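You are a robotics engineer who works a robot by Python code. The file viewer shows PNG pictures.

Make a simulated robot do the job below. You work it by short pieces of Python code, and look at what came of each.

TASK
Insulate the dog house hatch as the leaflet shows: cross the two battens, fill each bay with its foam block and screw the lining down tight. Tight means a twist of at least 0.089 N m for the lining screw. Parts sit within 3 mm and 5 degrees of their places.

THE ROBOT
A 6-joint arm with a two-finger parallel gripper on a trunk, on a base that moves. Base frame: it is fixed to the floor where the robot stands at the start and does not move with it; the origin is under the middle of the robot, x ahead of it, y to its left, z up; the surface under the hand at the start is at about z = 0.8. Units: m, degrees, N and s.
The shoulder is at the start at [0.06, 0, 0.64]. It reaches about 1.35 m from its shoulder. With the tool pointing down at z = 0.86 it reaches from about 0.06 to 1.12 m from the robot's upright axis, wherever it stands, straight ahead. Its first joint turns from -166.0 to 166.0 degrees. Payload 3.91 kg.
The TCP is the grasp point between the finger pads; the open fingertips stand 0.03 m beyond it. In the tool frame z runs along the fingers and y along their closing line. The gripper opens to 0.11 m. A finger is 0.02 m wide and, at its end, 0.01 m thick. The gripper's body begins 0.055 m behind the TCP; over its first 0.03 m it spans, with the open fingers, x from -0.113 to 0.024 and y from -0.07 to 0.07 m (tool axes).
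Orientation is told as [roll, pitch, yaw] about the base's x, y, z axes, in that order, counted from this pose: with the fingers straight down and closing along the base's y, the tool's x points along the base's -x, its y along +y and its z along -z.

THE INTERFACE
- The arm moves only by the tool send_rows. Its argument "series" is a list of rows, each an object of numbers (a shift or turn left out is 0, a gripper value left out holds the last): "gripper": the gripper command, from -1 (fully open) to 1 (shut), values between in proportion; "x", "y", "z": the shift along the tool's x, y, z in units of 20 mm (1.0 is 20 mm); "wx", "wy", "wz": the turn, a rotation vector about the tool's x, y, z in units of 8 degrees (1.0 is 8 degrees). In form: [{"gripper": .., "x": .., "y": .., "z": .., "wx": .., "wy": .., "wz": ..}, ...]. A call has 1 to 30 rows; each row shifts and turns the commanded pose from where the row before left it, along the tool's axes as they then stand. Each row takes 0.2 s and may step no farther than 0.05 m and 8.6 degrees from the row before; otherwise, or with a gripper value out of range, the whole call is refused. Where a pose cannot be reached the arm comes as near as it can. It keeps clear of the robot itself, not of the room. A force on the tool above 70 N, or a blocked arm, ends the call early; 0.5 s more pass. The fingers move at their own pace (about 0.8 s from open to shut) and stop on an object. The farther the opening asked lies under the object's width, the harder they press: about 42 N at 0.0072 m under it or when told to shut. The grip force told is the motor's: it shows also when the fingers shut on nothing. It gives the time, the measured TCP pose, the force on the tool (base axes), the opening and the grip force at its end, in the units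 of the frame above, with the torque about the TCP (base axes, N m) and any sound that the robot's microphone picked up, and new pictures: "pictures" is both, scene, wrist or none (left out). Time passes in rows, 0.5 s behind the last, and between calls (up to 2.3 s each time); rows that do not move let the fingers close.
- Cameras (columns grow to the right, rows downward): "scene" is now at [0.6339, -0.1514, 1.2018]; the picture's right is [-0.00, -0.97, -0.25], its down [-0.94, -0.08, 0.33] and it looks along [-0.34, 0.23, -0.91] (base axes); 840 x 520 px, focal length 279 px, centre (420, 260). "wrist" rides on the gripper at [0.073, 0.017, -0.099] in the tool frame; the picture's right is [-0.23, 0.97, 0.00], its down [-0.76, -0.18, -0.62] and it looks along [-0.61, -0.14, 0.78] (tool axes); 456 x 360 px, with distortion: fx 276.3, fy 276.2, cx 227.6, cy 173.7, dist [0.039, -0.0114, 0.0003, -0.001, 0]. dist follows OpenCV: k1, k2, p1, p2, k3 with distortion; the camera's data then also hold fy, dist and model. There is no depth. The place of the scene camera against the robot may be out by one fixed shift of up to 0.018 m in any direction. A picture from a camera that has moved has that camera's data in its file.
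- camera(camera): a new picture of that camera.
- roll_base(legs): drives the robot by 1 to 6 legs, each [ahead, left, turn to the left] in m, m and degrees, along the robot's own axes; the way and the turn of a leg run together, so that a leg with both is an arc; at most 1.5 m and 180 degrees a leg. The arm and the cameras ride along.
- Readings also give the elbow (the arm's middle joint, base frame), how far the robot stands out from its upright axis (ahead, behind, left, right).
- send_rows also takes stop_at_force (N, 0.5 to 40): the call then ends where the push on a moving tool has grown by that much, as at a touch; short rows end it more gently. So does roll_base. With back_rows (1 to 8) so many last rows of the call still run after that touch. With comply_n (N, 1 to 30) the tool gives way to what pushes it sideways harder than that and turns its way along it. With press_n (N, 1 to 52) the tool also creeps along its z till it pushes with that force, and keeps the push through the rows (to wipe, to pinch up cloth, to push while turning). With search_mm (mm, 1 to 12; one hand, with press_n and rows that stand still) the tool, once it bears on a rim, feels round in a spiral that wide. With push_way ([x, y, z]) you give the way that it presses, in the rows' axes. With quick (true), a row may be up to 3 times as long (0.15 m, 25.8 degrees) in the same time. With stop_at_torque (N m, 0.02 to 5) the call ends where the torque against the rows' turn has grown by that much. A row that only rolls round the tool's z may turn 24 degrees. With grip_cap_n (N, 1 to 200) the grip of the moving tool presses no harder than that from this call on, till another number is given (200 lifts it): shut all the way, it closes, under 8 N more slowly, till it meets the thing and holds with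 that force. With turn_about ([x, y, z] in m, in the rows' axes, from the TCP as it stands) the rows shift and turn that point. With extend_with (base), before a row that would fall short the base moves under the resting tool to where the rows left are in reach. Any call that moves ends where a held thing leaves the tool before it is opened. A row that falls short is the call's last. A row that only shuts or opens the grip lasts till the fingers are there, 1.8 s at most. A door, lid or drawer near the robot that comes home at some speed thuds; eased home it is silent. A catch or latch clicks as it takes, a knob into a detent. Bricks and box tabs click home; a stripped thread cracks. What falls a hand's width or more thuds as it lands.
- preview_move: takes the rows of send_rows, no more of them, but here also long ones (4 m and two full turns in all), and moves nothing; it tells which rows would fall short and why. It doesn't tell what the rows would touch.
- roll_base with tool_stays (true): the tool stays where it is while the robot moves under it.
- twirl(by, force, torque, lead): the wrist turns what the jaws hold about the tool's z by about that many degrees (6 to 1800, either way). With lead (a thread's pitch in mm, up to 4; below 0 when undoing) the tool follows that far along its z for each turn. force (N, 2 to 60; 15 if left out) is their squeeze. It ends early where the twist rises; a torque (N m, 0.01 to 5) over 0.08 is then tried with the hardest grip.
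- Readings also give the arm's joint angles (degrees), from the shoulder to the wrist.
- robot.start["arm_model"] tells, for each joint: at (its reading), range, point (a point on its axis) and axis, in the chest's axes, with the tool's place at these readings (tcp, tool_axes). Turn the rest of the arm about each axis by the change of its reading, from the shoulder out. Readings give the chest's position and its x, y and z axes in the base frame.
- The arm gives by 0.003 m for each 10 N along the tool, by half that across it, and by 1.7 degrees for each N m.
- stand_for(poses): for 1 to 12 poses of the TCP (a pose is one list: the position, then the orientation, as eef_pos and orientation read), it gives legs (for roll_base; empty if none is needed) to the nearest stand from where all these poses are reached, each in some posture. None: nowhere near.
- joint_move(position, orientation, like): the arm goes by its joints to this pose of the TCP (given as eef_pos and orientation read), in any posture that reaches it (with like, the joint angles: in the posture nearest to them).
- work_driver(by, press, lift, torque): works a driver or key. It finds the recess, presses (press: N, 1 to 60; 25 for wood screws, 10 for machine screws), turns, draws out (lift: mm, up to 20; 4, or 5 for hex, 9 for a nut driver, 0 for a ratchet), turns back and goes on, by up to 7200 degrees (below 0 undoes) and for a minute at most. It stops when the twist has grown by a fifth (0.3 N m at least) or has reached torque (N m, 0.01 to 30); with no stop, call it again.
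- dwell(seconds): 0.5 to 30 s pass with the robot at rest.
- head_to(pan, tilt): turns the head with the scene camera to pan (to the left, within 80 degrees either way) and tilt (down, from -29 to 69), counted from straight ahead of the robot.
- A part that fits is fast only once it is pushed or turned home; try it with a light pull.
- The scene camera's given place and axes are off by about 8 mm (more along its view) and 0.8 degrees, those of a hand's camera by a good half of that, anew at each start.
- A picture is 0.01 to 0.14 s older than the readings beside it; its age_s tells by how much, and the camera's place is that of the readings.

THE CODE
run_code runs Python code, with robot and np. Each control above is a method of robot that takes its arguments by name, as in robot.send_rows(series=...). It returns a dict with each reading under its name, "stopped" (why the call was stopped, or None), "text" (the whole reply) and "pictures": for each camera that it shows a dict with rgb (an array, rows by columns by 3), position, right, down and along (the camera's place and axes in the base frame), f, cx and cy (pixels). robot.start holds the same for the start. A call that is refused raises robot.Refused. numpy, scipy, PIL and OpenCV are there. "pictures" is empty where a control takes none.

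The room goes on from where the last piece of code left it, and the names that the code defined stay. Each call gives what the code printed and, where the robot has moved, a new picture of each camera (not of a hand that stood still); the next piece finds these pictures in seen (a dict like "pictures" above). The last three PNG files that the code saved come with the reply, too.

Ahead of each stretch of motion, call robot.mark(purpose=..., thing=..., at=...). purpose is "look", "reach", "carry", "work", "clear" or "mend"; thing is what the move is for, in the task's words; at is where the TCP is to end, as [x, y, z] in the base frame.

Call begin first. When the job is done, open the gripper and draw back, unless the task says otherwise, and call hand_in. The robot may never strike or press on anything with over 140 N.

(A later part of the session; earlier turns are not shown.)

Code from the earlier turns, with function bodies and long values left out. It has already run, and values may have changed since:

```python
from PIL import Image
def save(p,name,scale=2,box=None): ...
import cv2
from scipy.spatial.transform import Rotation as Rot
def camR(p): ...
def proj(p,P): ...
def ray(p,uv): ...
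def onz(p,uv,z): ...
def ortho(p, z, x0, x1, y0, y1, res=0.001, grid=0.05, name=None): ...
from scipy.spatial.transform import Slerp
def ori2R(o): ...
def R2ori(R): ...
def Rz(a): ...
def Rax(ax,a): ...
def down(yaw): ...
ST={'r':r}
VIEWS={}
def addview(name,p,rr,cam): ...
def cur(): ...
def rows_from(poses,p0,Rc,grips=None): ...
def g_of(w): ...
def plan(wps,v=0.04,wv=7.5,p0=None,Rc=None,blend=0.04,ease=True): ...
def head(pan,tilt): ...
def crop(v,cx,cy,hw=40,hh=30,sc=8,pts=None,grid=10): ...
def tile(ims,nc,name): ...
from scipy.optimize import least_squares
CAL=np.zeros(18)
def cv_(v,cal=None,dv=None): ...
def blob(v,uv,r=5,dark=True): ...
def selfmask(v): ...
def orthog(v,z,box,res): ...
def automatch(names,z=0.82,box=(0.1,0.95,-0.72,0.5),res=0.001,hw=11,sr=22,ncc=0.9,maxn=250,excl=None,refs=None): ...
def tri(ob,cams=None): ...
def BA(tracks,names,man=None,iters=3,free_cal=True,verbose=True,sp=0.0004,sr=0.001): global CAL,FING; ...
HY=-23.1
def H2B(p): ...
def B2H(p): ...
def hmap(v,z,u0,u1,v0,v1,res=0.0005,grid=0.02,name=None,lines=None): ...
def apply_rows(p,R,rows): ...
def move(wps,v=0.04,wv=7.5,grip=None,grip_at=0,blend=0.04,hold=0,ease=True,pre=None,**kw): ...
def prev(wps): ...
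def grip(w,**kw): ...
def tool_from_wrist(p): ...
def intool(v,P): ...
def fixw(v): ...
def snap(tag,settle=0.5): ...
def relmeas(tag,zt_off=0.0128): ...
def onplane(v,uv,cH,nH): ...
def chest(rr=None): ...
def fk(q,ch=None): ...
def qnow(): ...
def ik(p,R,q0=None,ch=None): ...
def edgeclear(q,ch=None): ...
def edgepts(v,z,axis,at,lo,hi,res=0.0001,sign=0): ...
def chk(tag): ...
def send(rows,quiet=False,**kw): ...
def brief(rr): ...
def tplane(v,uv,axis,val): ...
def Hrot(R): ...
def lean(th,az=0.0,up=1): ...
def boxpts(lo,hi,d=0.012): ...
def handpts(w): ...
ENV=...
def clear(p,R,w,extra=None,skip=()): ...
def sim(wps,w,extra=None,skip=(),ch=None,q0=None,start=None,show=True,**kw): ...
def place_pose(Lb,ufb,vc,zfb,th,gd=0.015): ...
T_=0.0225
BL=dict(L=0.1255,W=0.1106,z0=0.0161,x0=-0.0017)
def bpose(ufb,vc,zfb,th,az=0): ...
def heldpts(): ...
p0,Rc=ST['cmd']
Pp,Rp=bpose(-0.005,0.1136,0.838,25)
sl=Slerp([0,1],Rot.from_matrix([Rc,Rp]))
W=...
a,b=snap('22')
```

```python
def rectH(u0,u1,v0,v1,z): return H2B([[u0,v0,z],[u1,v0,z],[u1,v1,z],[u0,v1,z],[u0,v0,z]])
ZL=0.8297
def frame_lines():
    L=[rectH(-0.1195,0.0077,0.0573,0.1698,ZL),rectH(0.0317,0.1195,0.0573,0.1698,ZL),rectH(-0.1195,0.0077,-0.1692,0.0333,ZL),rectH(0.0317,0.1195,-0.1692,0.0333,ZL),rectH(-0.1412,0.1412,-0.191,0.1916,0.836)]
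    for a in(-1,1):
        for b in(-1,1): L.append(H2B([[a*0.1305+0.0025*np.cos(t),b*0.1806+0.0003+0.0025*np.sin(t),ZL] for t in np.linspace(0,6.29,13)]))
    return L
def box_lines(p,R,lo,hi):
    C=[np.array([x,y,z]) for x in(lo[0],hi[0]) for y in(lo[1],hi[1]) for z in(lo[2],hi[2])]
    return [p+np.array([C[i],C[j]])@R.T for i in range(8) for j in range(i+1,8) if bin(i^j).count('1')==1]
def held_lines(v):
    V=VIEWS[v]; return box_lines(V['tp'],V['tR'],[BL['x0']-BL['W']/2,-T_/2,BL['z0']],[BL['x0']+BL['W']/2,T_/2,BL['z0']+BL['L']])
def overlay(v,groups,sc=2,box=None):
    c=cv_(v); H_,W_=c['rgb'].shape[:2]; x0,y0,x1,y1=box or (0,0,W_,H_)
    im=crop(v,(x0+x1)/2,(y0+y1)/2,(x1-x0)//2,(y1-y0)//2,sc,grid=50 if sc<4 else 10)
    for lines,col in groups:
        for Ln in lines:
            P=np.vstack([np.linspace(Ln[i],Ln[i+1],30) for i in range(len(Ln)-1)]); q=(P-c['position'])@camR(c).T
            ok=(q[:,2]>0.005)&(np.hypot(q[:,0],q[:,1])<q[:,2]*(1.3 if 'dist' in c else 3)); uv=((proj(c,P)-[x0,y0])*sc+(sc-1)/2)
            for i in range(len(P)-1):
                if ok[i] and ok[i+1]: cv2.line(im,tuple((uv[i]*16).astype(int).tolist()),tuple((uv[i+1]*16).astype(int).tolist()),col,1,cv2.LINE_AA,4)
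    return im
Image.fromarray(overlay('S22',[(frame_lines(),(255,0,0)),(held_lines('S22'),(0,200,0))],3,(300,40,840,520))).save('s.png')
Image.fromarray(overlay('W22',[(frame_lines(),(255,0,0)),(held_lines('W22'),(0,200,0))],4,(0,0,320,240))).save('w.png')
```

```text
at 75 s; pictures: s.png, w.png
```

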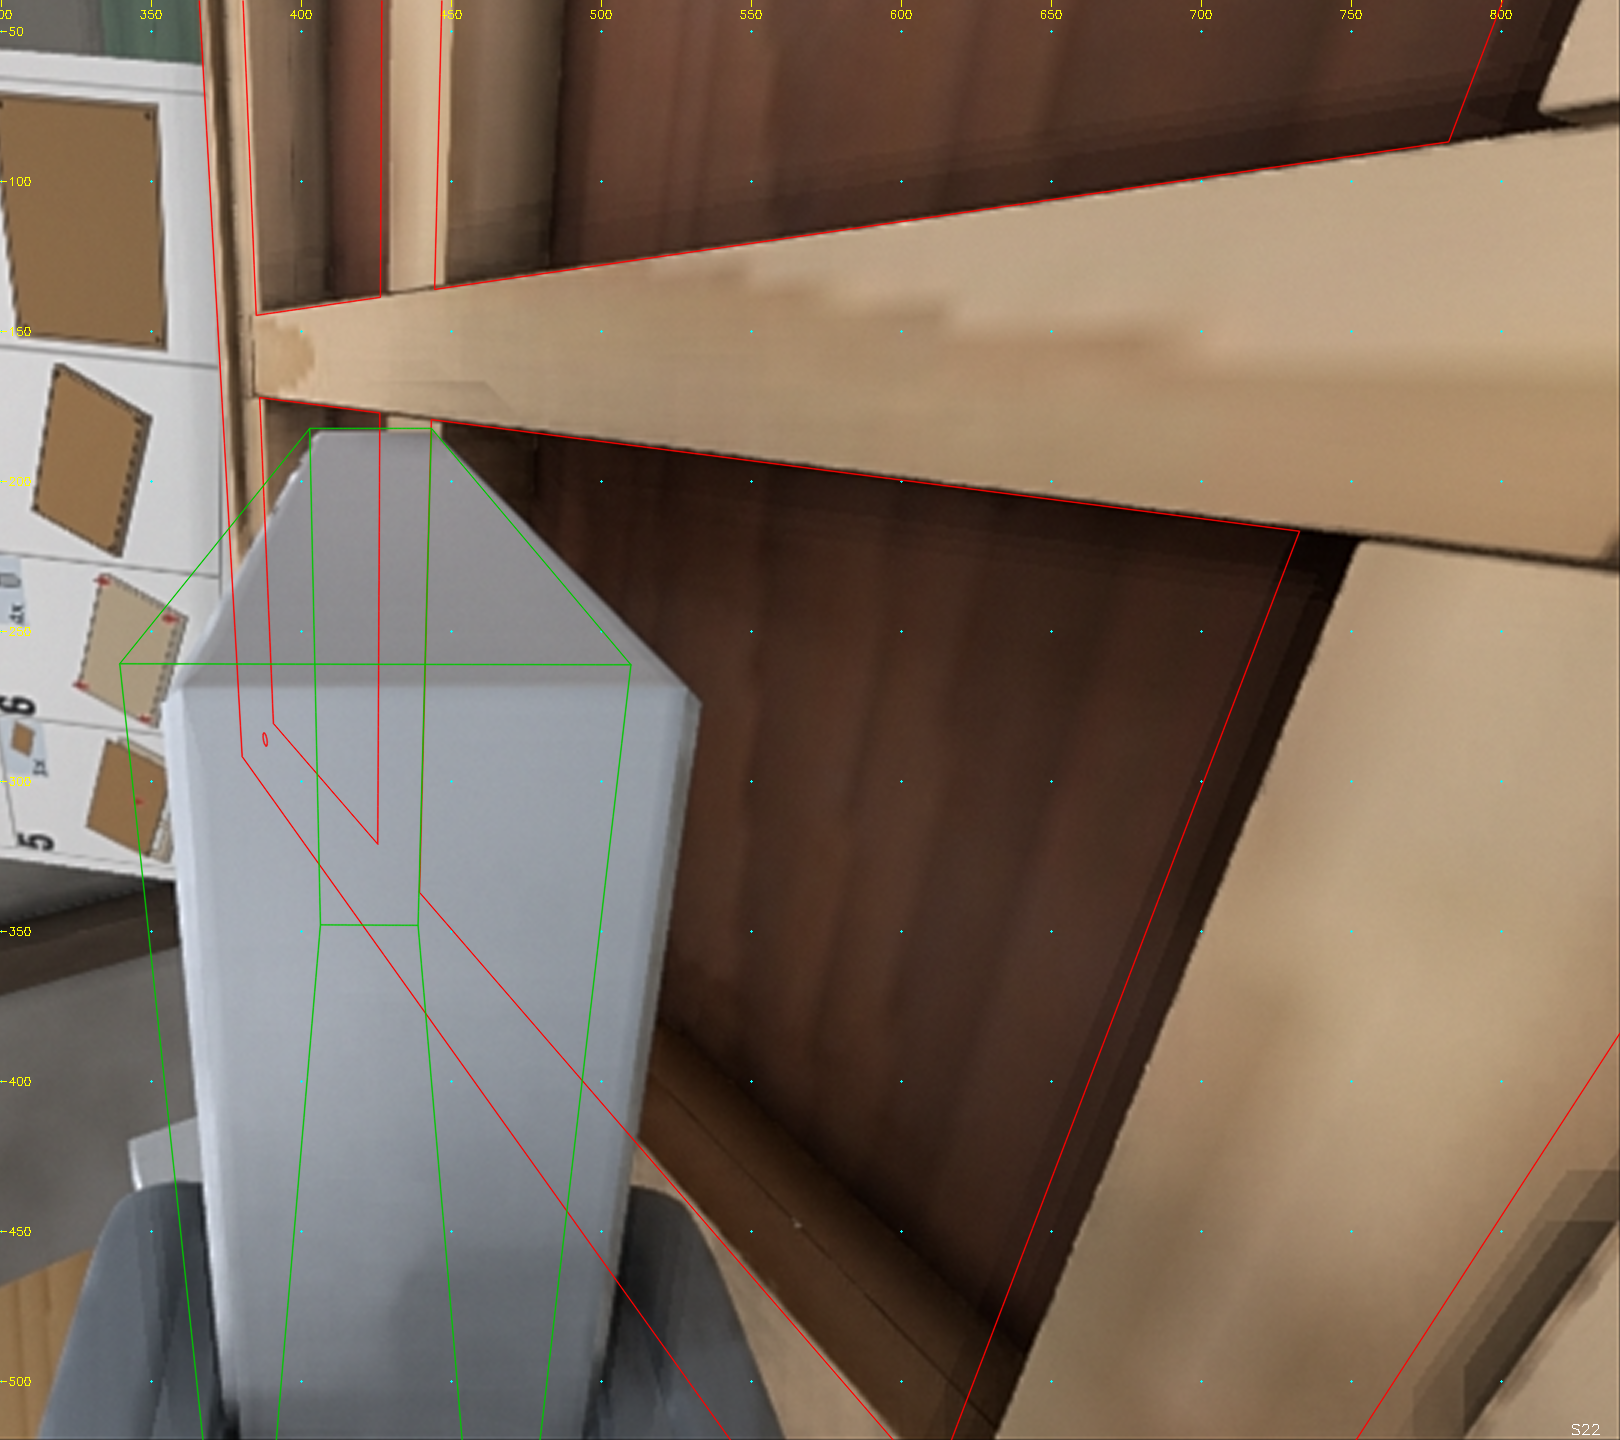

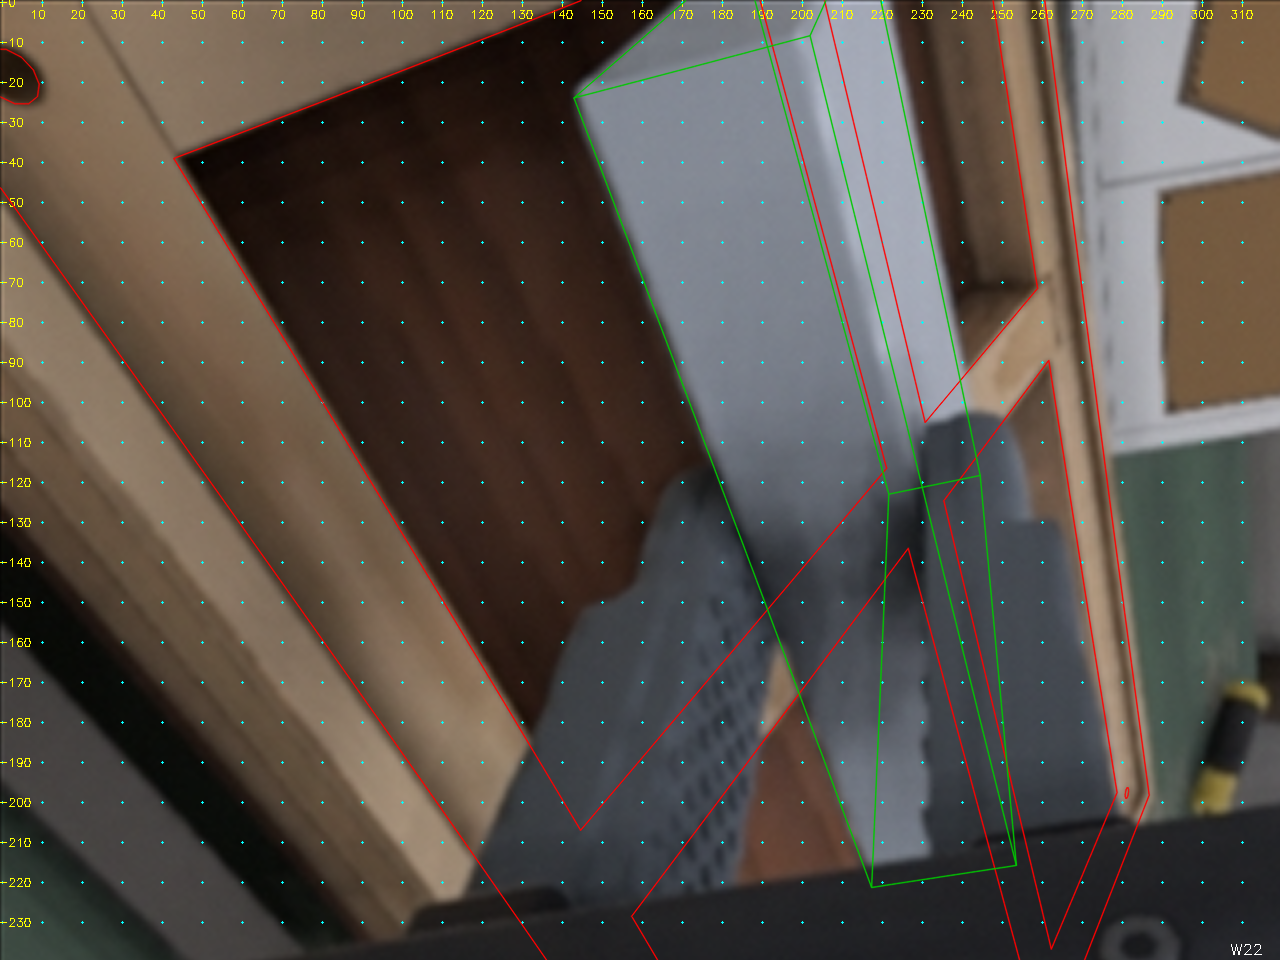

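```python
KP=[([-0.1195,0.0573,ZL],(752.5,219.5)),([0.0077,0.0573,ZL],(447,180)),([0.0317,0.0573,ZL],(429.3,177.3)),([0.1195,0.0573,ZL],(387,172)),([0.0077,0.0333,ZL],(448,135.3)),([0.0317,0.0333,ZL],(429.3,137.7)),([-0.1195,0.0329,ZL],(812,76.5))]
def f(a):
    c=CAL.copy(); c[8]+=a[0]; c[11]+=a[0]; cam=cv_('S22',c,np.r_[a[1:4],0,0,0]); V=VIEWS['S22']
    e=[proj(cam,H2B(P))[0]-o for P,o in KP]
    cam0=cv_('S22',c,np.zeros(6)); e2=proj(cam0,V['tp']+V['tR']@np.array([BL['x0']-BL['W']/2,0,BL['z0']]))[0][0]-445
    return np.r_[np.ravel(e),e2/3,a[1:]/0.0004]
o=least_squares(f,np.zeros(4),x_scale=0.001); print(o.x*1000,o.fun.round(1))
CAL[8]+=o.x[0]; CAL[11]+=o.x[0]
Image.fromarray(overlay('S22',[(frame_lines(),(255,0,0)),(held_lines('S22'),(0,200,0))],3,(300,100,840,400))).save('s.png')
V=VIEWS['S22']
print('far corners',tplane('S22',[[404,183.5],[445.5,183.5]],2,BL['z0']+BL['L'])*1000,'near',tplane('S22',[[360,268],[528,268.5]],2,BL['z0'])*1000)
print(B2H(V['tp']+tplane('S22',[[404,183.5],[445.5,183.5]],2,BL['z0']+BL['L'])@V['tR'].T)*1000)
print(B2H(onz(cv_('S22'),[[447,180],[600,199.5],[752.5,219.5]],ZL))*1000)
```

```text
[ 2.7428  0.4635  0.1489 -0.7756] [ 1.8 -2.3 -0.2 -0.9 -0.2 -0.4  0.8 -0.2  0.1 -0.2  0.1  0.1 -1.   2.5 -0.3  1.2  0.4 -1.9]
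far corners [[-56.4927  12.9536 141.6   ]
 [-56.4855  -9.8646 141.6   ]] near [[-56.6108  10.702   16.1   ]
 [-56.5946 -10.6392  16.1   ]]
[[  4.8305  58.3261 858.8308]
 [ -4.7767  58.3667 838.1337]]
[[   8.4546   57.592   829.7   ]
 [ -86.7113   57.5007  829.7   ]
 [-119.5392   57.5817  829.7   ]]
at 75 s; pictures: s.png
```

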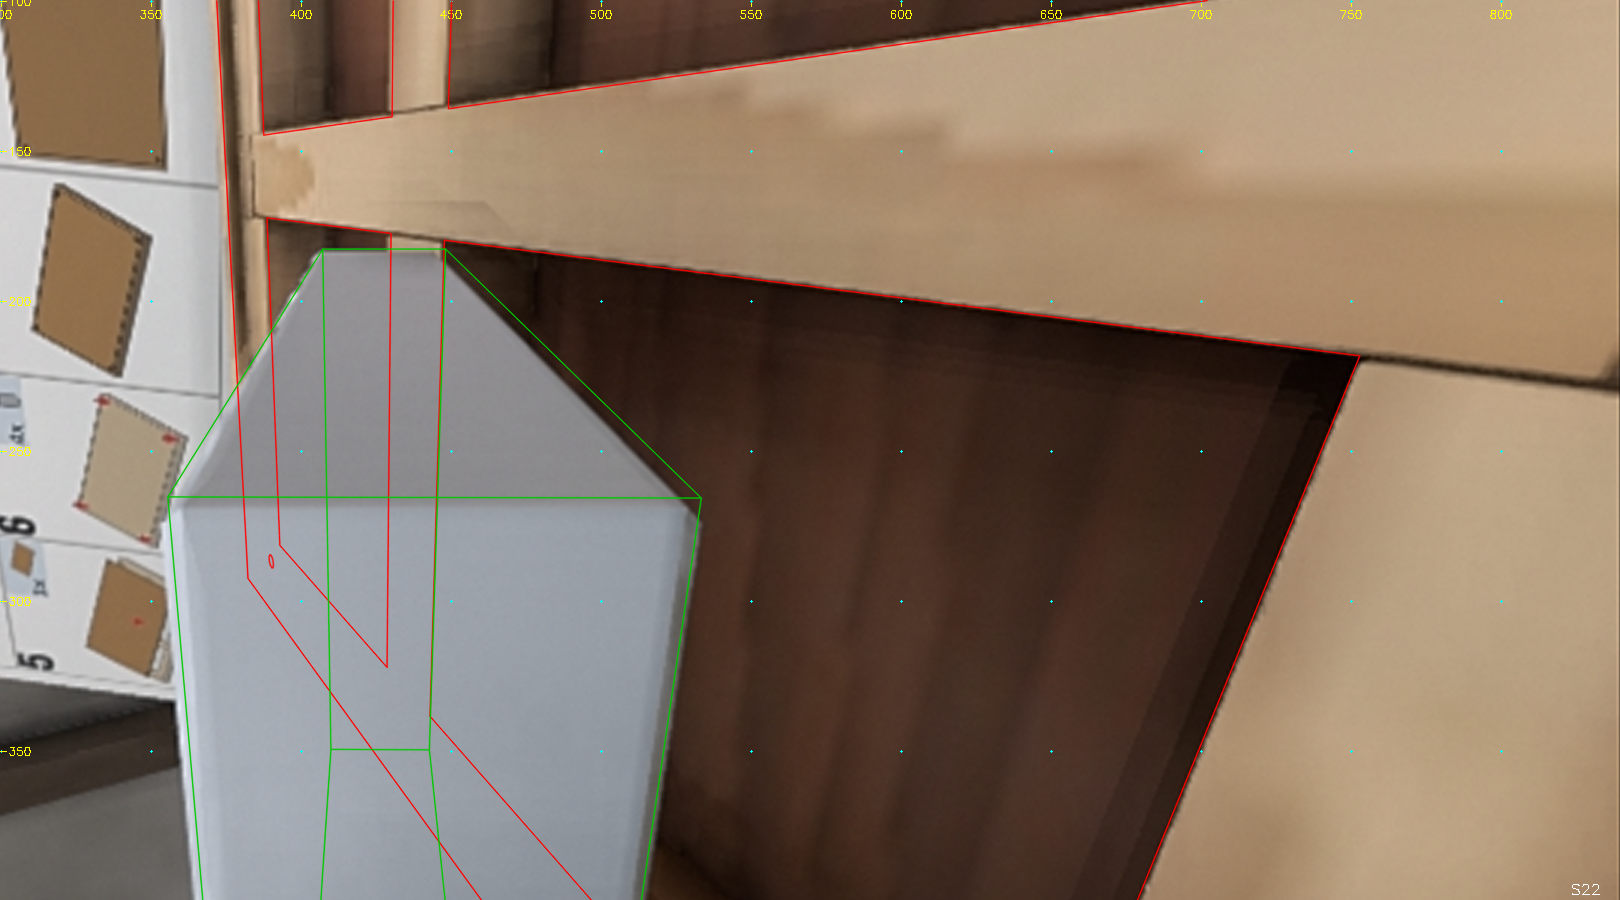

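```python
p0,Rc=ST['cmd']
move([(p0+Rz(HY)@[0.0005,0.0002,-0.0315],Rc)],v=0.008,stop_at_force=4)
a,b=snap('23')
Image.fromarray(overlay('S23',[(frame_lines(),(255,0,0)),(held_lines('S23'),(0,200,0))],3,(300,100,840,400))).save('s.png')
V=VIEWS['S23']; print(B2H(V['tp']+np.array([[-0.0565,0.0129,0.1416],[-0.0565,-0.0099,0.1416]])@V['tR'].T)*1000)
```

```text
t 76.5 F [0.6, -0.2, -0.4] T [-0.02, 0.0, -0.01] w 0.0222 ff 11.3 q [61.1, -9.6, 0.0, 133.9, 95.5, 34.7, -25.1]
   rows 6 H [-129.2  114.9  873.5] err mm(H) [-1.1 -0.6 -3. ] deg(H) [-0.  -0.1 -0.2] F(H) [ 0.6  0.1 -0.4]
snap 23 H [-129.2  114.9  873.6] ori(H) [ 65.1   0.  -90.2] meas-cmd [-1.1 -0.6 -2.9] [-0.  -0.1 -0.2] Fm(H) [-0.05 -0.21 -0.46] w 0.0222
[[  4.5184  57.9779 825.6822]
 [ -5.0812  58.0114 805.0016]]
at 77 s; pictures: scene, wrist, s.png
```

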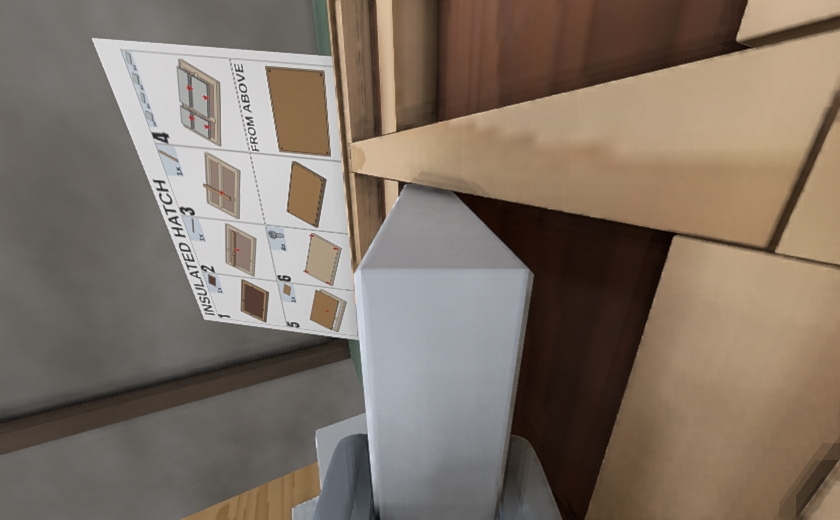

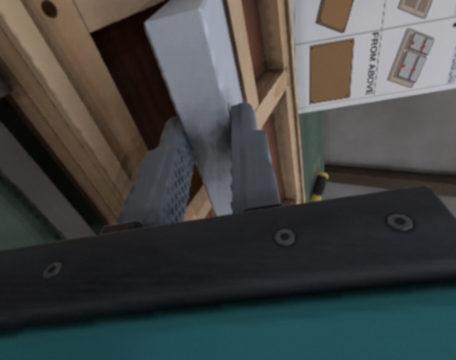

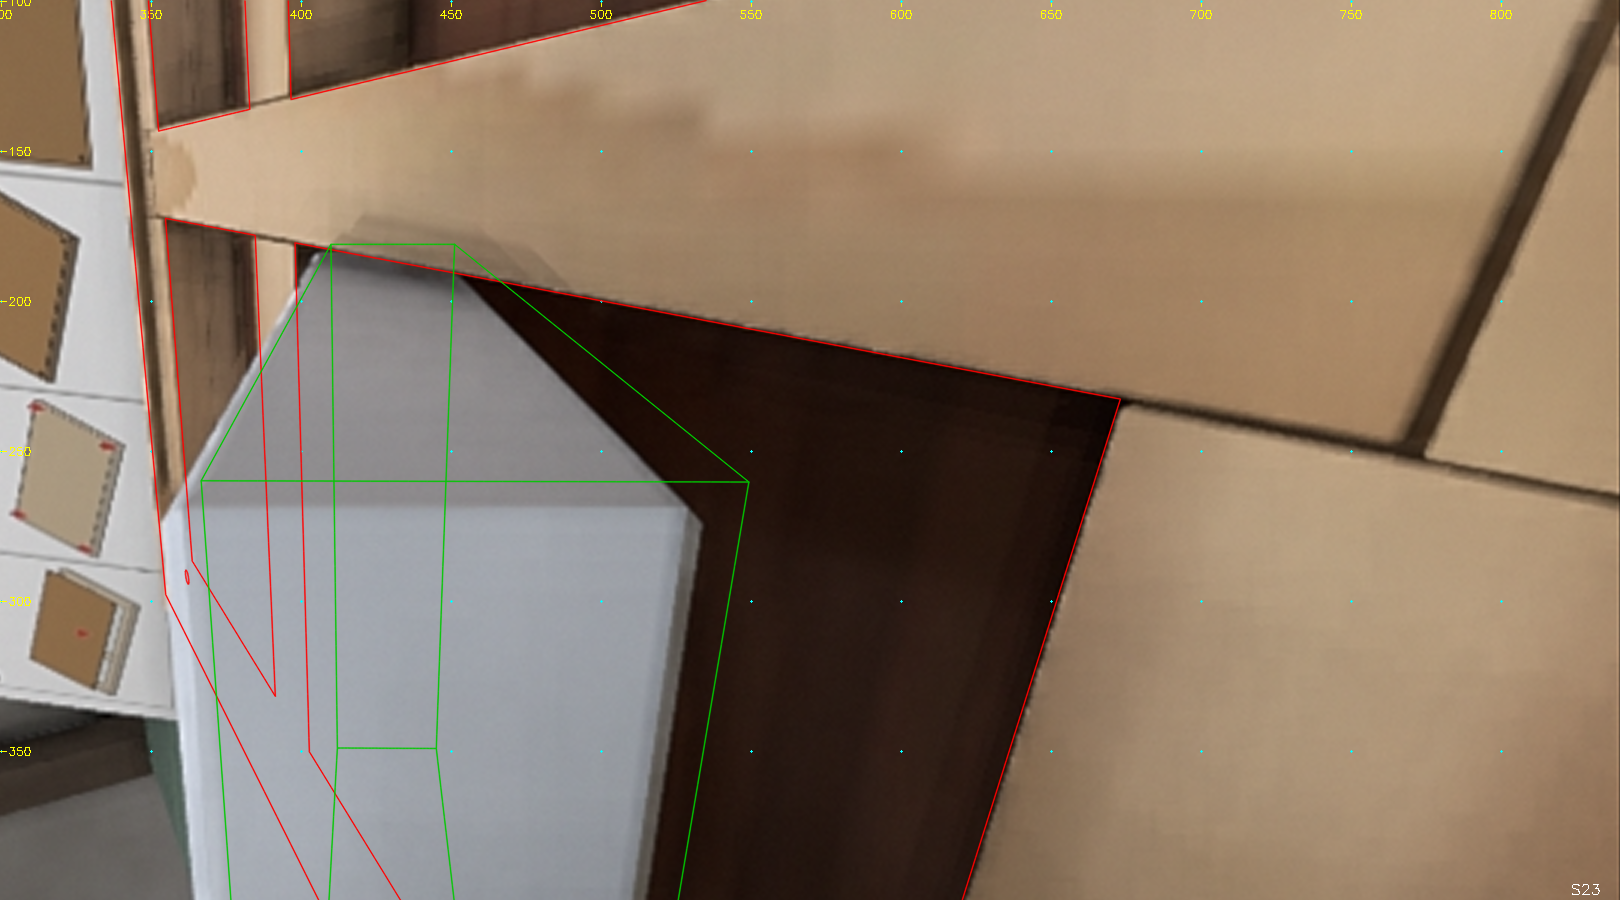

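```python
D=[];E=[]
for n,v in VIEWS.items():
    if n[0]=='S' and n not in('S0','S1','S2','S3','S4','S5','S5g','S6','S6b'):
        d=v['tR'].T@(v['position']-v['tp'])*1000; e=Rot.from_matrix(v['tR'].T@camR(v).T); D.append(d);E.append(e); print(n,d.round(1),e.as_rotvec(degrees=True).round(2),v['head'])
SO=np.median(D,0)/1000; SR=Rot.concatenate(E).mean().as_matrix(); print(SO)
```

```text
S7 [-67.5   0.2 -10.1] [-15.76  15.7  -88.92] [-0.1, 20.1]
S8 [-68.    0.7 -10.9] [-15.75  15.72 -88.85] [-0.1, 20.1]
S9 [-68.   -1.   -9.9] [-15.77  15.8  -88.98] [-0.1, 20.1]
S10 [-67.6   0.1  -8.9] [-15.77  15.8  -88.99] [-0.1, 20.1]
S11 [-68.4  -0.5  -9.9] [-15.72  15.79 -88.93] [-0.1, 20.1]
S12 [-67.1  -0.4  -9.3] [-15.8   15.89 -89.03] [-0.1, 20.1]
S13 [-67.1  -0.4  -9.3] [-15.79  15.89 -89.03] [-0.1, 20.1]
S14 [-67.8   0.6 -11. ] [-15.61  15.78 -88.94] [-0.1, 20.1]
S14g [-68.8  -0.3 -10.1] [-15.88  15.77 -88.96] [-0.1, 20.1]
S15 [-68.5  -0.5 -10.6] [-15.67  16.03 -88.91] [-0.1, 20.1]
S16 [-67.4  -0.5 -10. ] [-15.7   15.76 -88.85] [-0.1, 20.1]
S17 [-67.5  -1.4 -10. ] [-15.74  15.86 -88.96] [-0.1, 20.1]
S18 [-67.9  -0.   -9.4] [-15.64  15.74 -89.  ] [-0.1, 20.1]
S19 [-68.1  -0.6 -10.7] [-15.61  15.68 -88.86] [-0.1, 20.1]
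S20 [-66.9  -1.   -9.8] [-15.7   15.8  -89.03] [-0.1, 20.1]
S21 [-68.2  -0.   -8.7] [-15.65  15.7  -88.89] [-0.1, 20.1]
S22 [-68.2  -0.9 -11. ] [-15.71  15.82 -88.94] [-0.1, 20.1]
S23 [-67.2   0.7 -10.4] [-15.67  15.82 -88.97] [-0.1, 20.1]
[-0.0679 -0.0004 -0.01  ]
at 77 s; pictures: none, as the robot has not moved
```

```python
A=[];bb=[]
tp0=VIEWS['S0']['tp']; tR0=VIEWS['S0']['tR']
for n in('S0','S1','S2','S3'):
    v=VIEWS[n]; A.append(np.c_[np.eye(3),tR0.T@camR(v).T,-np.eye(3)]); bb.append(tR0.T@(v['position']-tp0))
A.append(np.c_[np.eye(3),SR,np.zeros((3,3))]*3); bb.append(SO*3); A.append(np.c_[np.zeros((3,6)),np.eye(3)]*0.3); bb.append(np.zeros(3))
sol=np.linalg.lstsq(np.vstack(A),np.concatenate(bb),rcond=None)[0]; print(sol*1000,(np.vstack(A)@sol-np.concatenate(bb))*1000)
HPV,HD=sol[:3],sol[3:6]
def fixtool(vs,vw):
    if np.allclose(vs['head'],[-0.1,20.1],atol=0.051):
        U,_,Vt=np.linalg.svd(camR(vs).T@SR.T); tR=U@Vt
    else: tR=vs['tR']
    tp=vs['position']-tR@HPV-camR(vs).T@HD
    for v in(vs,vw): v['tp']=tp; v['tR']=tR
    fixw(vw); return tp,tR
for n in list(VIEWS):
    if n[0]=='S' and n not in('S0','S1','S2','S3'): fixtool(VIEWS[n],VIEWS['W'+n[1:]])
def snap(tag,settle=0.5):
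    if settle: ST['r']=robot.dwell(seconds=settle)
    pw=robot.camera(camera='wrist')['pictures']['wrist']; ps=robot.camera(camera='scene')['pictures']['scene']
    out=[addview(c[0].upper()+tag,p,ST['r'],c) for c,p in (('scene',ps),('wrist',pw))]; tp,tR=fixtool(*out); ST['meas']=(tp,tR)
    print('snap',tag,'H',(B2H(tp)*1000).round(1),'meas-cmd',((tp-ST['cmd'][0])@Rz(HY)*1000).round(1),(Rot.from_matrix(tR@ST['cmd'][1].T).as_rotvec(degrees=True)@Rz(HY)).round(2),'Fm(H)',(np.array(ST['r'].get('mean force',ST['r']['ft_force']))@Rz(HY)).round(2),'w',ST['r']['gripper_width'])
    return out
for n in ('S19','S20','S21','S22','S23'): print(n,(B2H(VIEWS[n]['tp'])*1000).round(1))
V=VIEWS['S23']; print('Q',B2H(V['tp']+V['tR']@[0,-0.0111,0.03])*1000,'meas-cmd',(V['tp']-ST['cmd'][0])@Rz(HY)*1000)
```

```text
[ -85.3824   -0.2573 -129.8256    0.0345  -24.6745  118.5376    0.0641   -0.5458   -0.3086] [-0.2195  0.1392  0.1326  0.0752 -0.0742  0.0695  0.0868 -0.0422 -0.0941  0.0632 -0.072  -0.1357 -0.0019  0.0164  0.0093  0.0192 -0.1637 -0.0926]
S19 [  21.   294.9 1030.9]
S20 [ 25.1 300.9 955.4]
S21 [ 22.8 297.3 952.9]
S22 [-130.   115.   906.6]
S23 [-129.1  115.6  874.7]
Q [-106.5296  115.4968  851.988 ] meas-cmd [-0.9723  0.0893 -1.8354]
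at 77 s; pictures: none, as the robot has not moved
```

```python
def qpose(u,v,z,th,w,az=0):
    R=lean(th,az); return H2B([u,v,z])-R@np.array([0,-w/2,0.03]),R
def qnowH(w):
    p,R=ST['cmd']; return B2H(p+R@np.array([0,-w/2,0.03]))
def qpath(keys,n,az=0,off=np.zeros(3),check=True,skip=()):
    """keys: list of (u,v,z,th,w); n: rows per leg. The gripper order trails by one row."""
    poses=[];ws=[]
    for (a,b),m in zip(zip(keys[:-1],keys[1:]),n):
        for t in np.linspace(0,1,m+1)[1:]:
            k=np.array(a)*(1-t)+np.array(b)*t; p,R=qpose(*k,az=az); poses.append((p,R)); ws.append(k[4])
    if check:
        worst={}
        for (p,R),w in zip(poses,ws):
            for d,k,e in clear(p,R,w,None,skip)[:4]: worst[(k,e)]=min(d,worst.get((k,e),99))
        print('clear',sorted((v,k) for k,v in worst.items() if v<15)[:6])
    poses=[(p-Rz(HY)@off,R) for p,R in poses]
    return poses,ws
def runq(poses,ws,lag=True,**kw):
    ws=list(ws); poses=list(poses)
    if lag and np.ptp(ws)>1e-4: ws=[ws[0]]+ws; poses=poses+[poses[-1]]
    rr=send(rows_from(poses,*ST['cmd'],[g_of(w) for w in ws]),**kw); return rr
def Qmeas():
    p,R=ST['meas']; return (B2H(p+R@np.array([0,-ST['r']['gripper_width']/2-0.0003,0.03]))*1000).round(1)
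OFF=np.array([-0.001,0.0,-0.0017])
robot.mark(purpose="work",thing="foam block 1",at=qpose(-0.1165,0.1136,0.842,40,0.045)[0].round(4).tolist())
poses,ws=qpath([(-0.1065,0.1155,0.852,25,0.0235),(-0.1165,0.1148,0.8465,33,0.036),(-0.1295,0.114,0.8435,40,0.046)],[3,3],off=OFF)
runq(poses,ws)
a,b=snap('24'); print(Qmeas())
```

```text
clear [(3.2, ('finger', 'rimN')), (6.1, ('finger', 'ledN'))]
t 78.7 F [-1.2, 0.3, -0.4] T [-0.01, 0.01, 0.03] w 0.0459 ff 0.0 q [59.8, -10.6, 0.0, 128.9, 60.2, 32.6, 8.5]
snap 24 H [-138.3  113.9  879.8] meas-cmd [-1.6 -0.1 -2.3] [ 0.09 -0.33 -0.28] Fm(H) [ 0.09 -0.15  0.29] w 0.0459
[-130.1  113.9  842.8]
at 79 s; pictures: scene, wrist
```

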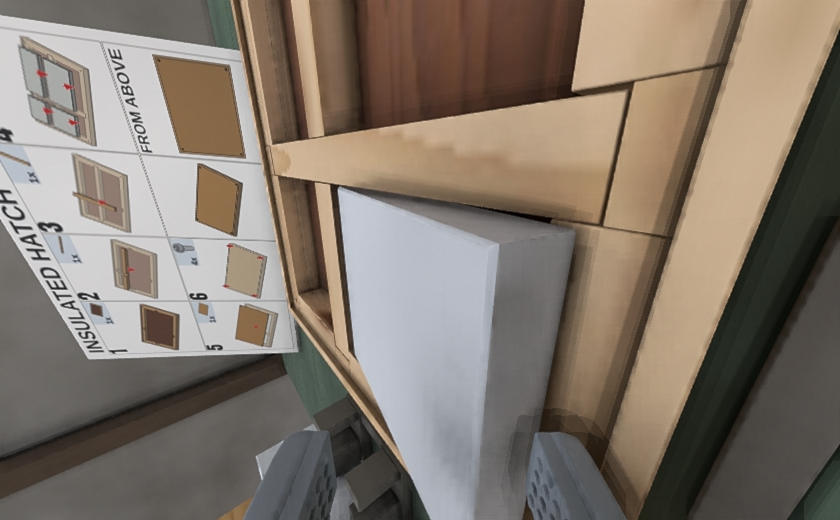

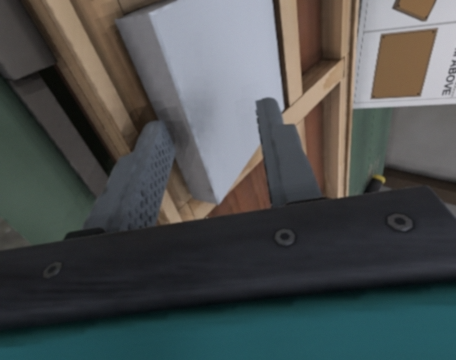

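```python
print(B2H(onz(cv_('S24'),[[574,229]],ZL))*1000)
OFF=np.array([-0.0015,0.0,-0.0022])
poses,ws=qpath([(-0.130,0.114,0.843,40,0.046),(-0.116,0.114,0.8415,40,0.046)],[4],off=OFF)
runq(poses,ws,stop_at_force=3)
a,b=snap('25'); print(Qmeas())
```

```text
[[-125.1521   58.8755  829.7   ]]
clear [(4.1, ('finger', 'ledN')), (4.9, ('finger', 'rimN'))]
t 80.8 F [-0.9, -0.4, -0.1] T [0.01, 0.06, 0.04] w 0.0468 ff 0.3 q [58.7, -9.6, 0.0, 128.0, 60.0, 31.7, 9.3]
   > stopped in row 4: the force on the tool changed by as much as was asked; the commanded pose now lies on the row's line, as far along as the tool got
snap 25 H [-125.8  114.7  879.4] meas-cmd [-0.5  0.7 -1.5] [ 0.1  -0.29 -0.27] Fm(H) [-0.64  0.07 -0.32] w 0.0468
[-117.8  114.7  842. ]
at 81 s; pictures: scene, wrist
```

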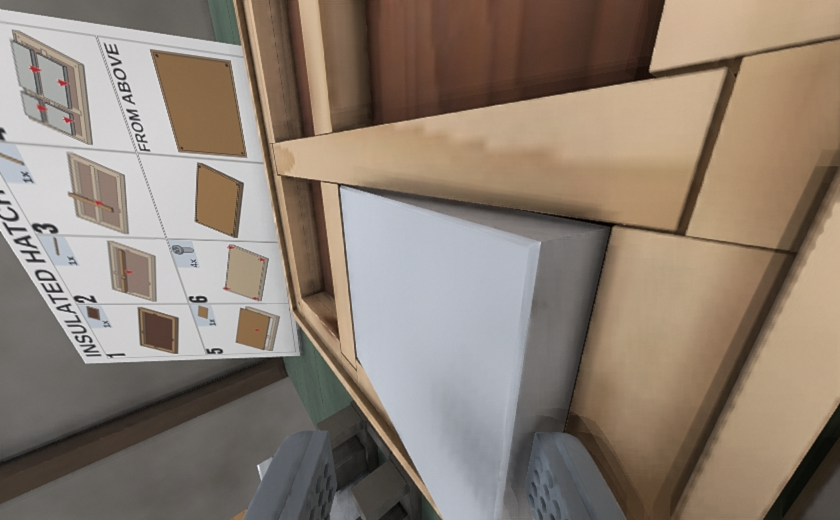

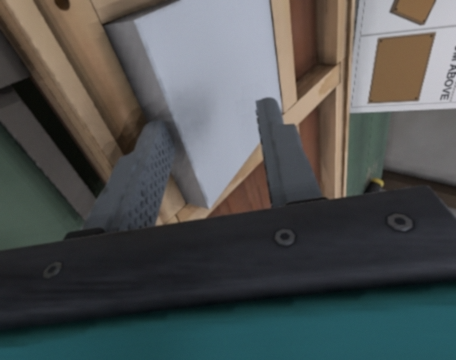

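```python
OFF=np.array([-0.001,0.0,-0.0018])
k0=qnowH(0.046)+OFF
poses,ws=qpath([(k0[0],k0[1],k0[2],40,0.046),(-0.123,0.114,0.847,42,0.046),(-0.121,0.114,0.865,50,0.046),(-0.099,0.114,0.862,60,0.046)],[1,2,2],off=OFF)
runq(poses,ws)
a,b=snap('26',0); print(Qmeas())
```

```text
clear [(9.9, ('finger', 'ledN')), (10.3, ('finger', 'rimN'))]
t 82.9 F [-0.4, -0.4, -0.4] T [-0.02, -0.02, -0.01] w 0.0464 ff 0.0 q [53.3, -4.9, 0.0, 116.0, 21.7, 44.2, 46.8]
snap 26 H [-93.6 113.4 900.7] meas-cmd [-0.6 -0.6 -0.5] [-0.07 -0.11 -0.01] Fm(H) [-0.21 -0.52 -0.4 ] w 0.0464
[-98.9 113.4 863. ]
at 83 s; pictures: scene, wrist
```

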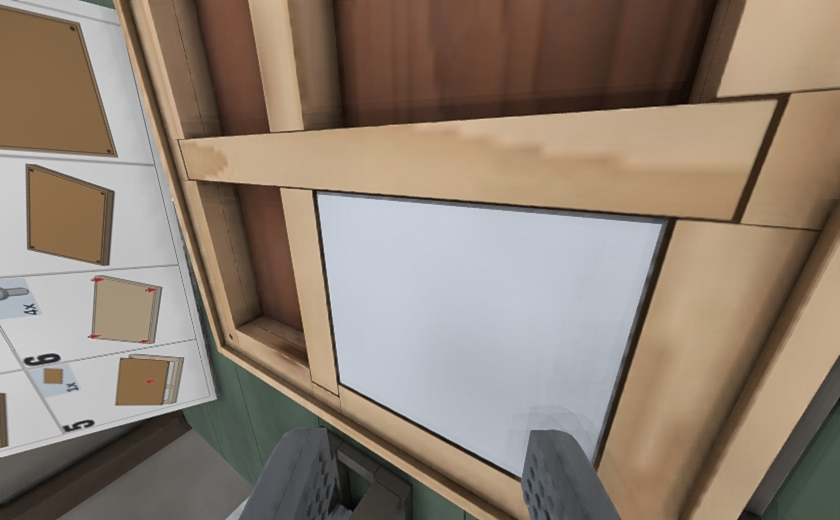

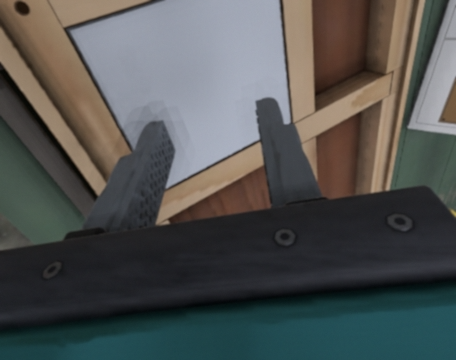

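```python
tile([hmap('S26',0.8290,-0.13,0.02,0.05,0.18,0.00015,0.01),hmap('W26',0.8290,-0.13,0.02,0.05,0.18,0.00015,0.01)],2,'t.png')
tile([crop('S25',600,230,30,30,8),crop('S25',342,190,30,30,8),crop('S26',668,222,30,30,8),crop('S26',318,195,30,30,8)],4,'s.png')
```

```text
at 83 s; pictures: t.png, s.png
```

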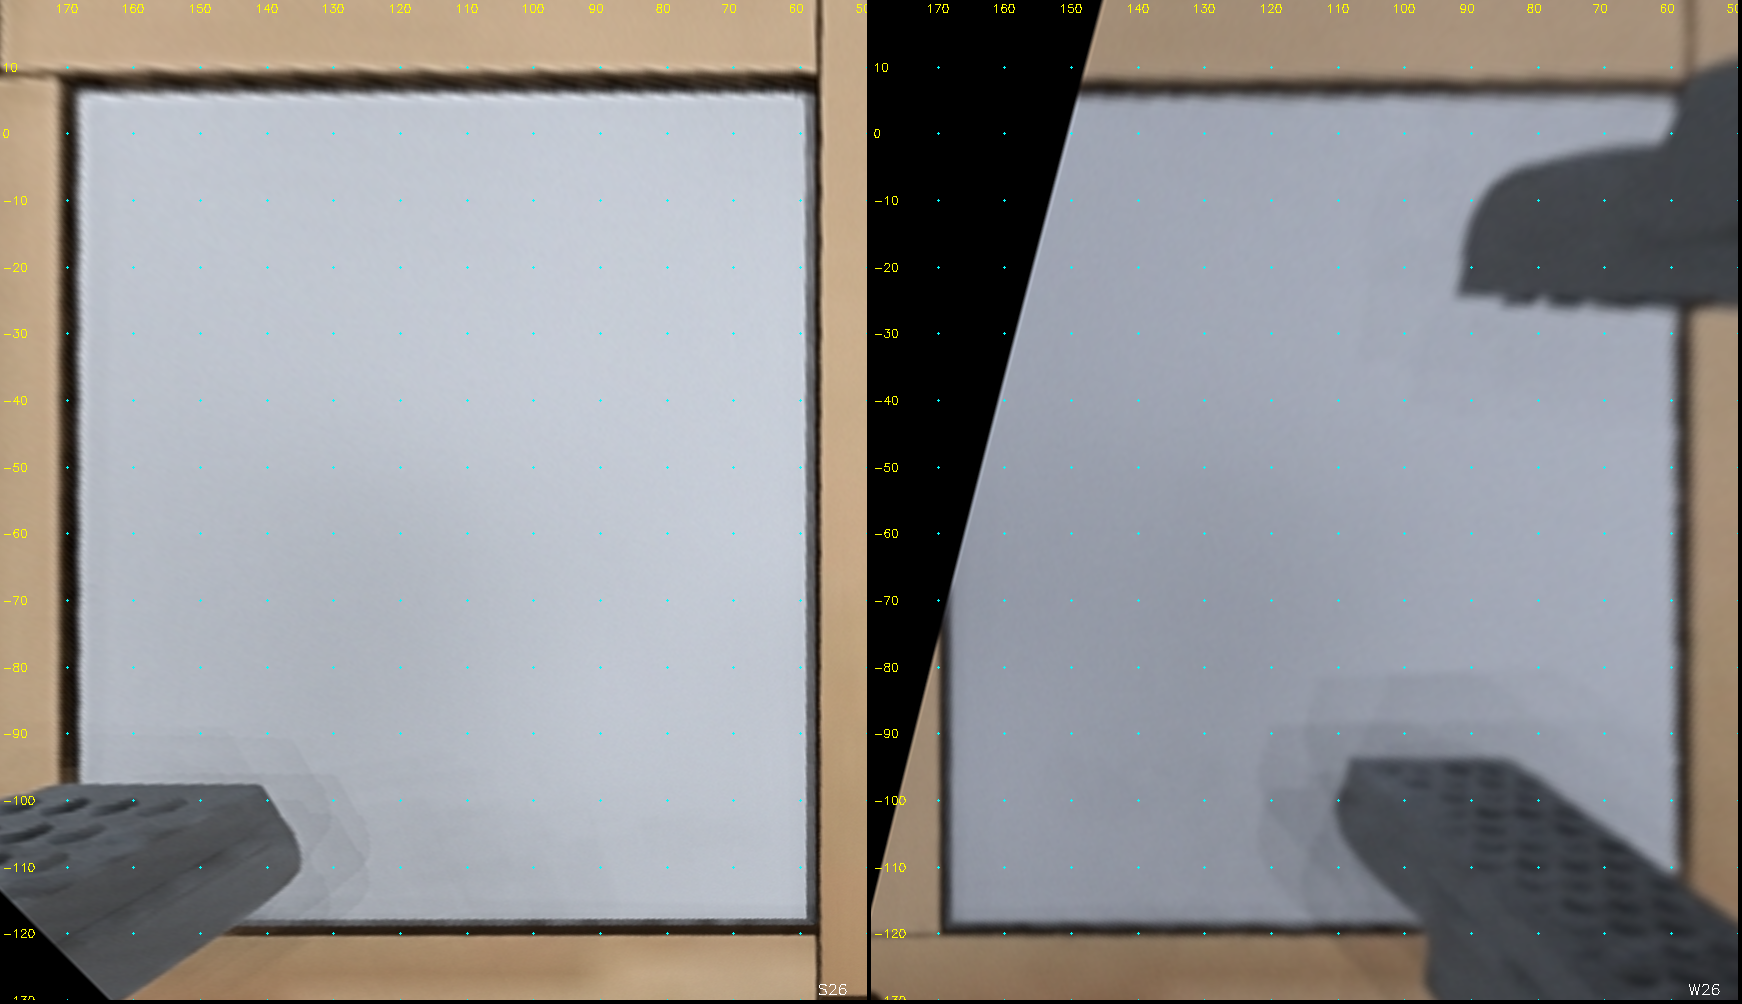

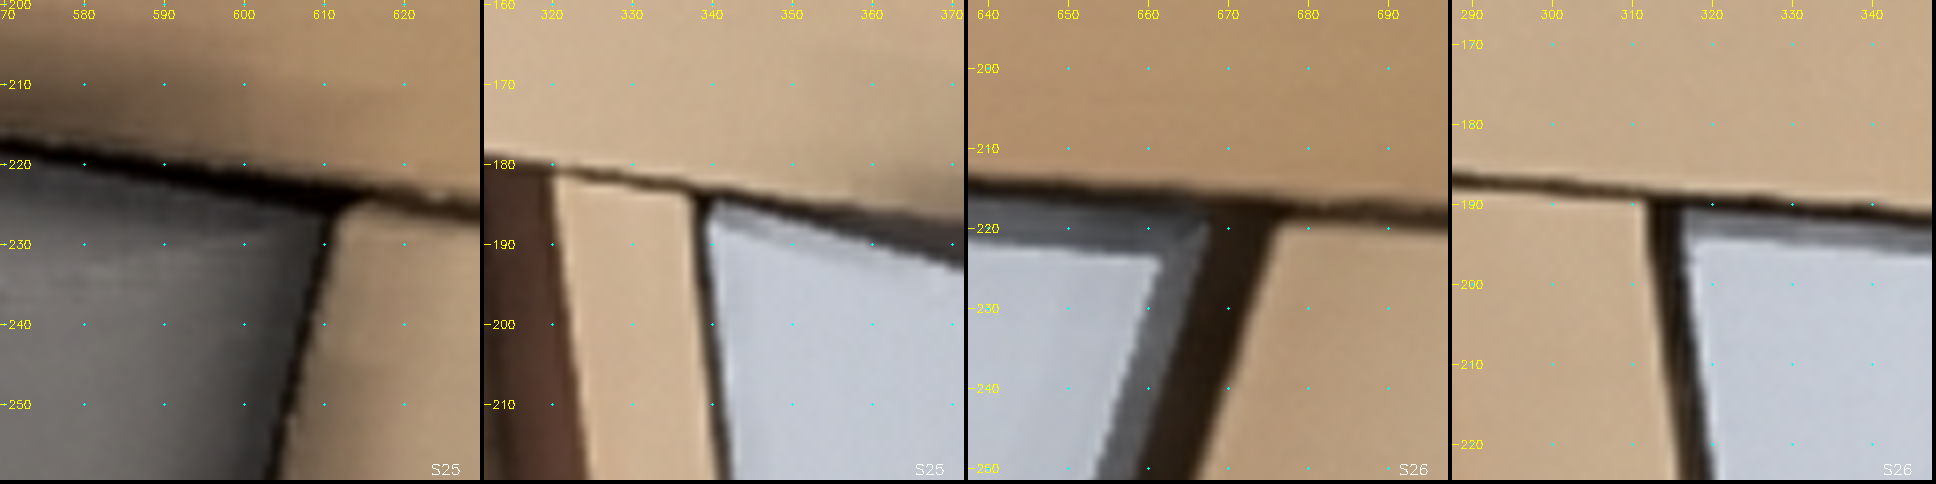

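```python
OFF=np.array([-0.0007,0.0,0.0])
p0,Rc=ST['cmd']; Rd=down(HY); sl=Slerp([0,1],Rot.from_matrix([Rc,Rd]))
W=[(H2B([-0.06,0.16,0.96]),sl(0.25).as_matrix()),(H2B([0.02,0.33,0.98]),sl(0.95).as_matrix()),(H2B([0.0252,0.3537,0.945]),Rd)]
sim(W,0.04)
robot.mark(purpose="reach",thing="foam block 2",at=H2B([0.0245,0.3537,0.9133]).round(4).tolist())
move(W,grip=0.04)
a,b=snap('27')
tile([hmap('S27',0.8983,-0.09,0.14,0.33,0.43,0.00025,0.01),hmap('W27',0.8983,-0.09,0.14,0.33,0.43,0.00025,0.01)],3,'t.png')
```

```text
rows 15 max joint step 4.1 q end [25.  8. 94. -0. 78. -2.] min|q5| 47.0 edge 0.29 [((18.7, 3.0), ('finger', 'F2')), ((21.5, 3.0), ('finger', 'F3'))]
t 86.3 F [0.1, -0.1, -0.2] T [0.0, -0.02, 0.0] w 0.0404 ff 0.1 q [24.9, 7.7, 0.0, 94.4, 0.0, 77.5, -2.4]
   rows 15 H [ 26.2 353.5 944. ] err mm(H) [ 1.  -0.2 -1. ] deg(H) [-0.  -0.2 -0.2] F(H) [ 0.1 -0.1 -0.2]
snap 27 H [ 25.9 353.9 943.5] meas-cmd [ 0.7  0.2 -1.5] [ 0.1  -0.21 -0.15] Fm(H) [ 0.16  0.   -0.06] w 0.0404
at 87 s; pictures: scene, wrist, t.png
```

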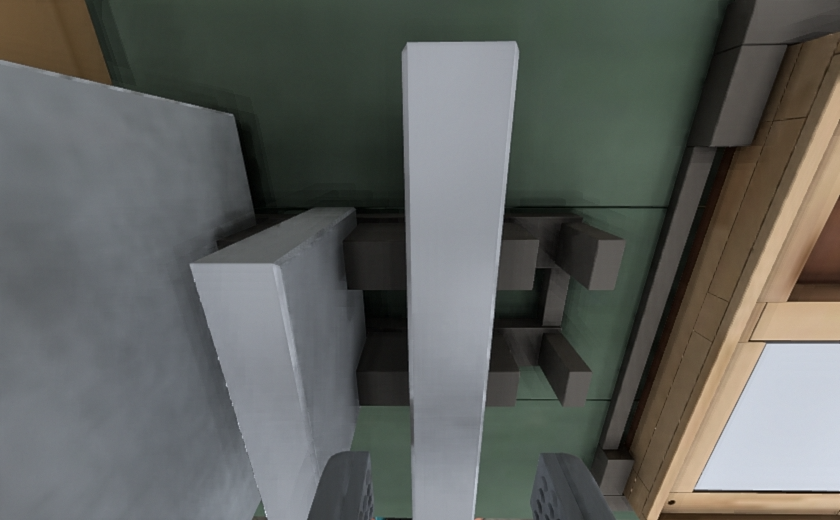

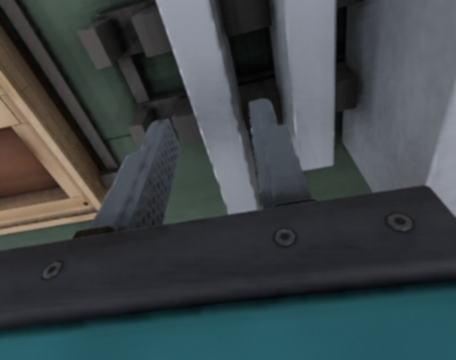

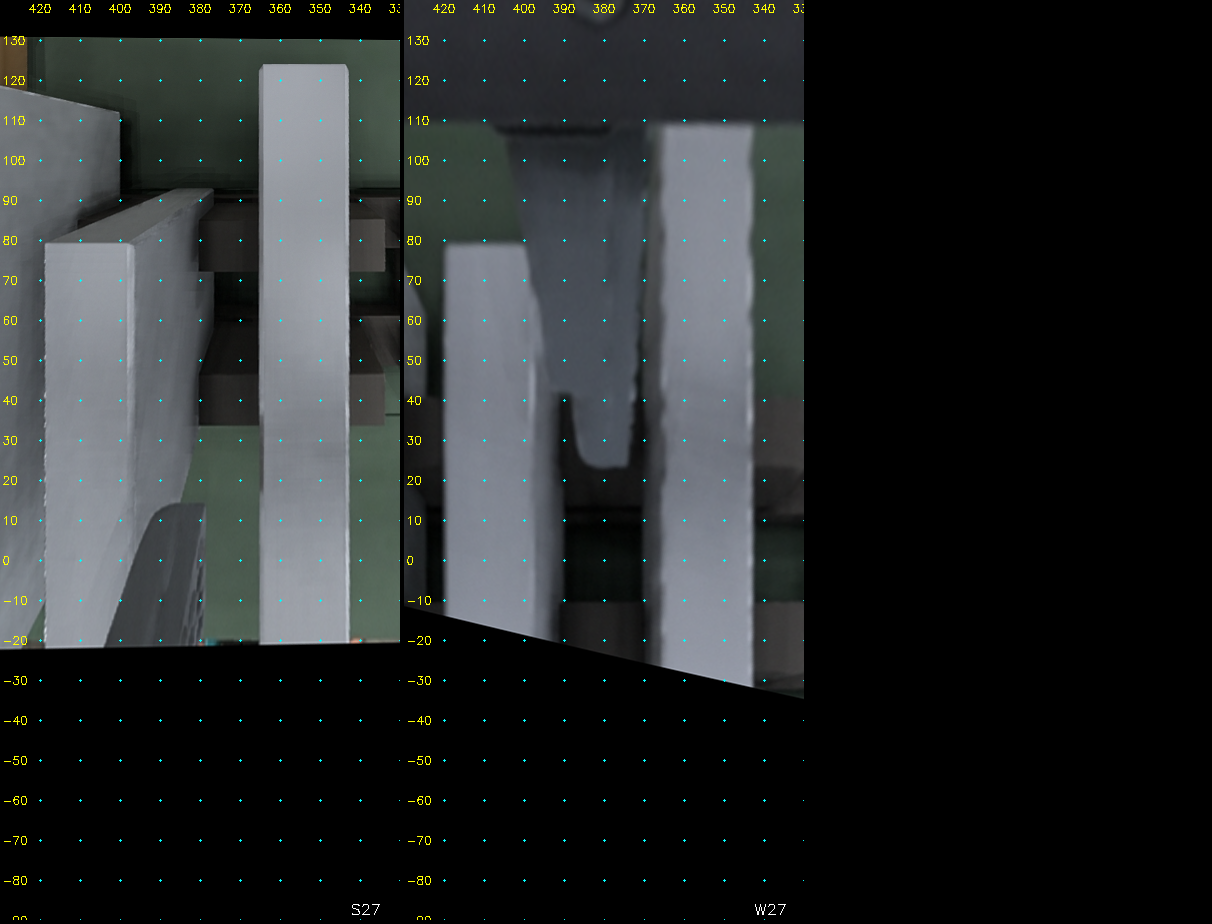

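```python
move([(H2B([0.0238,0.3538,0.9143]),down(HY))],v=0.02)
rr=send([{'gripper':1.0}],grip_cap_n=12)
a,b=snap('28',0)
tp,tR=ST['meas']; c=intool('S28',H2B([0.0241,0.354,0.8983])); print(c*1000)
BL=dict(L=0.085,W=0.200,z0=c[2],x0=c[0]); T_=0.0225
del ENV['F2']; ENV['bay1']=([-0.1195,0.057,0.8],[0.0077,0.17,0.829])
p0,Rc=ST['cmd']; Pp,Rp=bpose(0.1195-0.0025-T_*np.sin(np.radians(32)),-0.068,0.838,32)
sl=Slerp([0,1],Rot.from_matrix([Rc,Rp]))
W=[(p0+[0,0,0.06],Rc),(H2B([0.02,0.24,0.985]),sl(0.15).as_matrix()),(H2B([0.015,0.0,0.95]),sl(0.9).as_matrix()),(Pp+[0,0,0.012],Rp),(Pp,Rp)]
sim(W,T_,heldpts(),[('held','rack')])
print(B2H(Pp))
```

```text
t 87.8 F [0.3, -0.4, 0.6] T [0.03, 0.02, -0.01] w 0.0404 ff 0.0 q [24.9, 8.0, 0.0, 97.2, 0.1, 74.3, -2.4]
   rows 3 H [ 24.5 355.1 912.7] err mm(H) [ 0.7  1.3 -1.6] deg(H) [ 0.2 -0.3 -0.1] F(H) [ 0.4 -0.3  0.6]
t 89.6 F [-0.3, 0.2, 1.1] T [0.0, 0.0, 0.02] w 0.0222 ff 11.0 q [24.9, 8.1, 0.0, 97.0, 0.1, 74.6, -2.4]
   > mean force: [-0.18, -0.2, 0.13]
snap 28 H [ 24.9 354.1 912.9] meas-cmd [ 1.1  0.3 -1.4] [ 0.1   0.06 -0.15] Fm(H) [-0.09 -0.25  0.13] w 0.0222
[ 0.7543 -0.1558 14.648 ]
rows 19 max joint step 6.0 q end [ 65.  11. 105.  71.  37.  -3.] min|q5| 37.0 edge 0.209 [((8.4, 5.0), ('held', 'ledR')), ((8.4, 5.0), ('held', 'short')), ((16.6, 5.0), ('held', 'ledF')), ((21.2, 2.56), ('held', 'rimL')), ((23.1, 5.0), ('held', 'rimR')), ((23.3, 0.35), ('finger', 'F3'))]
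[ 0.0265 -0.0688  0.9003]
at 90 s; pictures: scene, wrist
```

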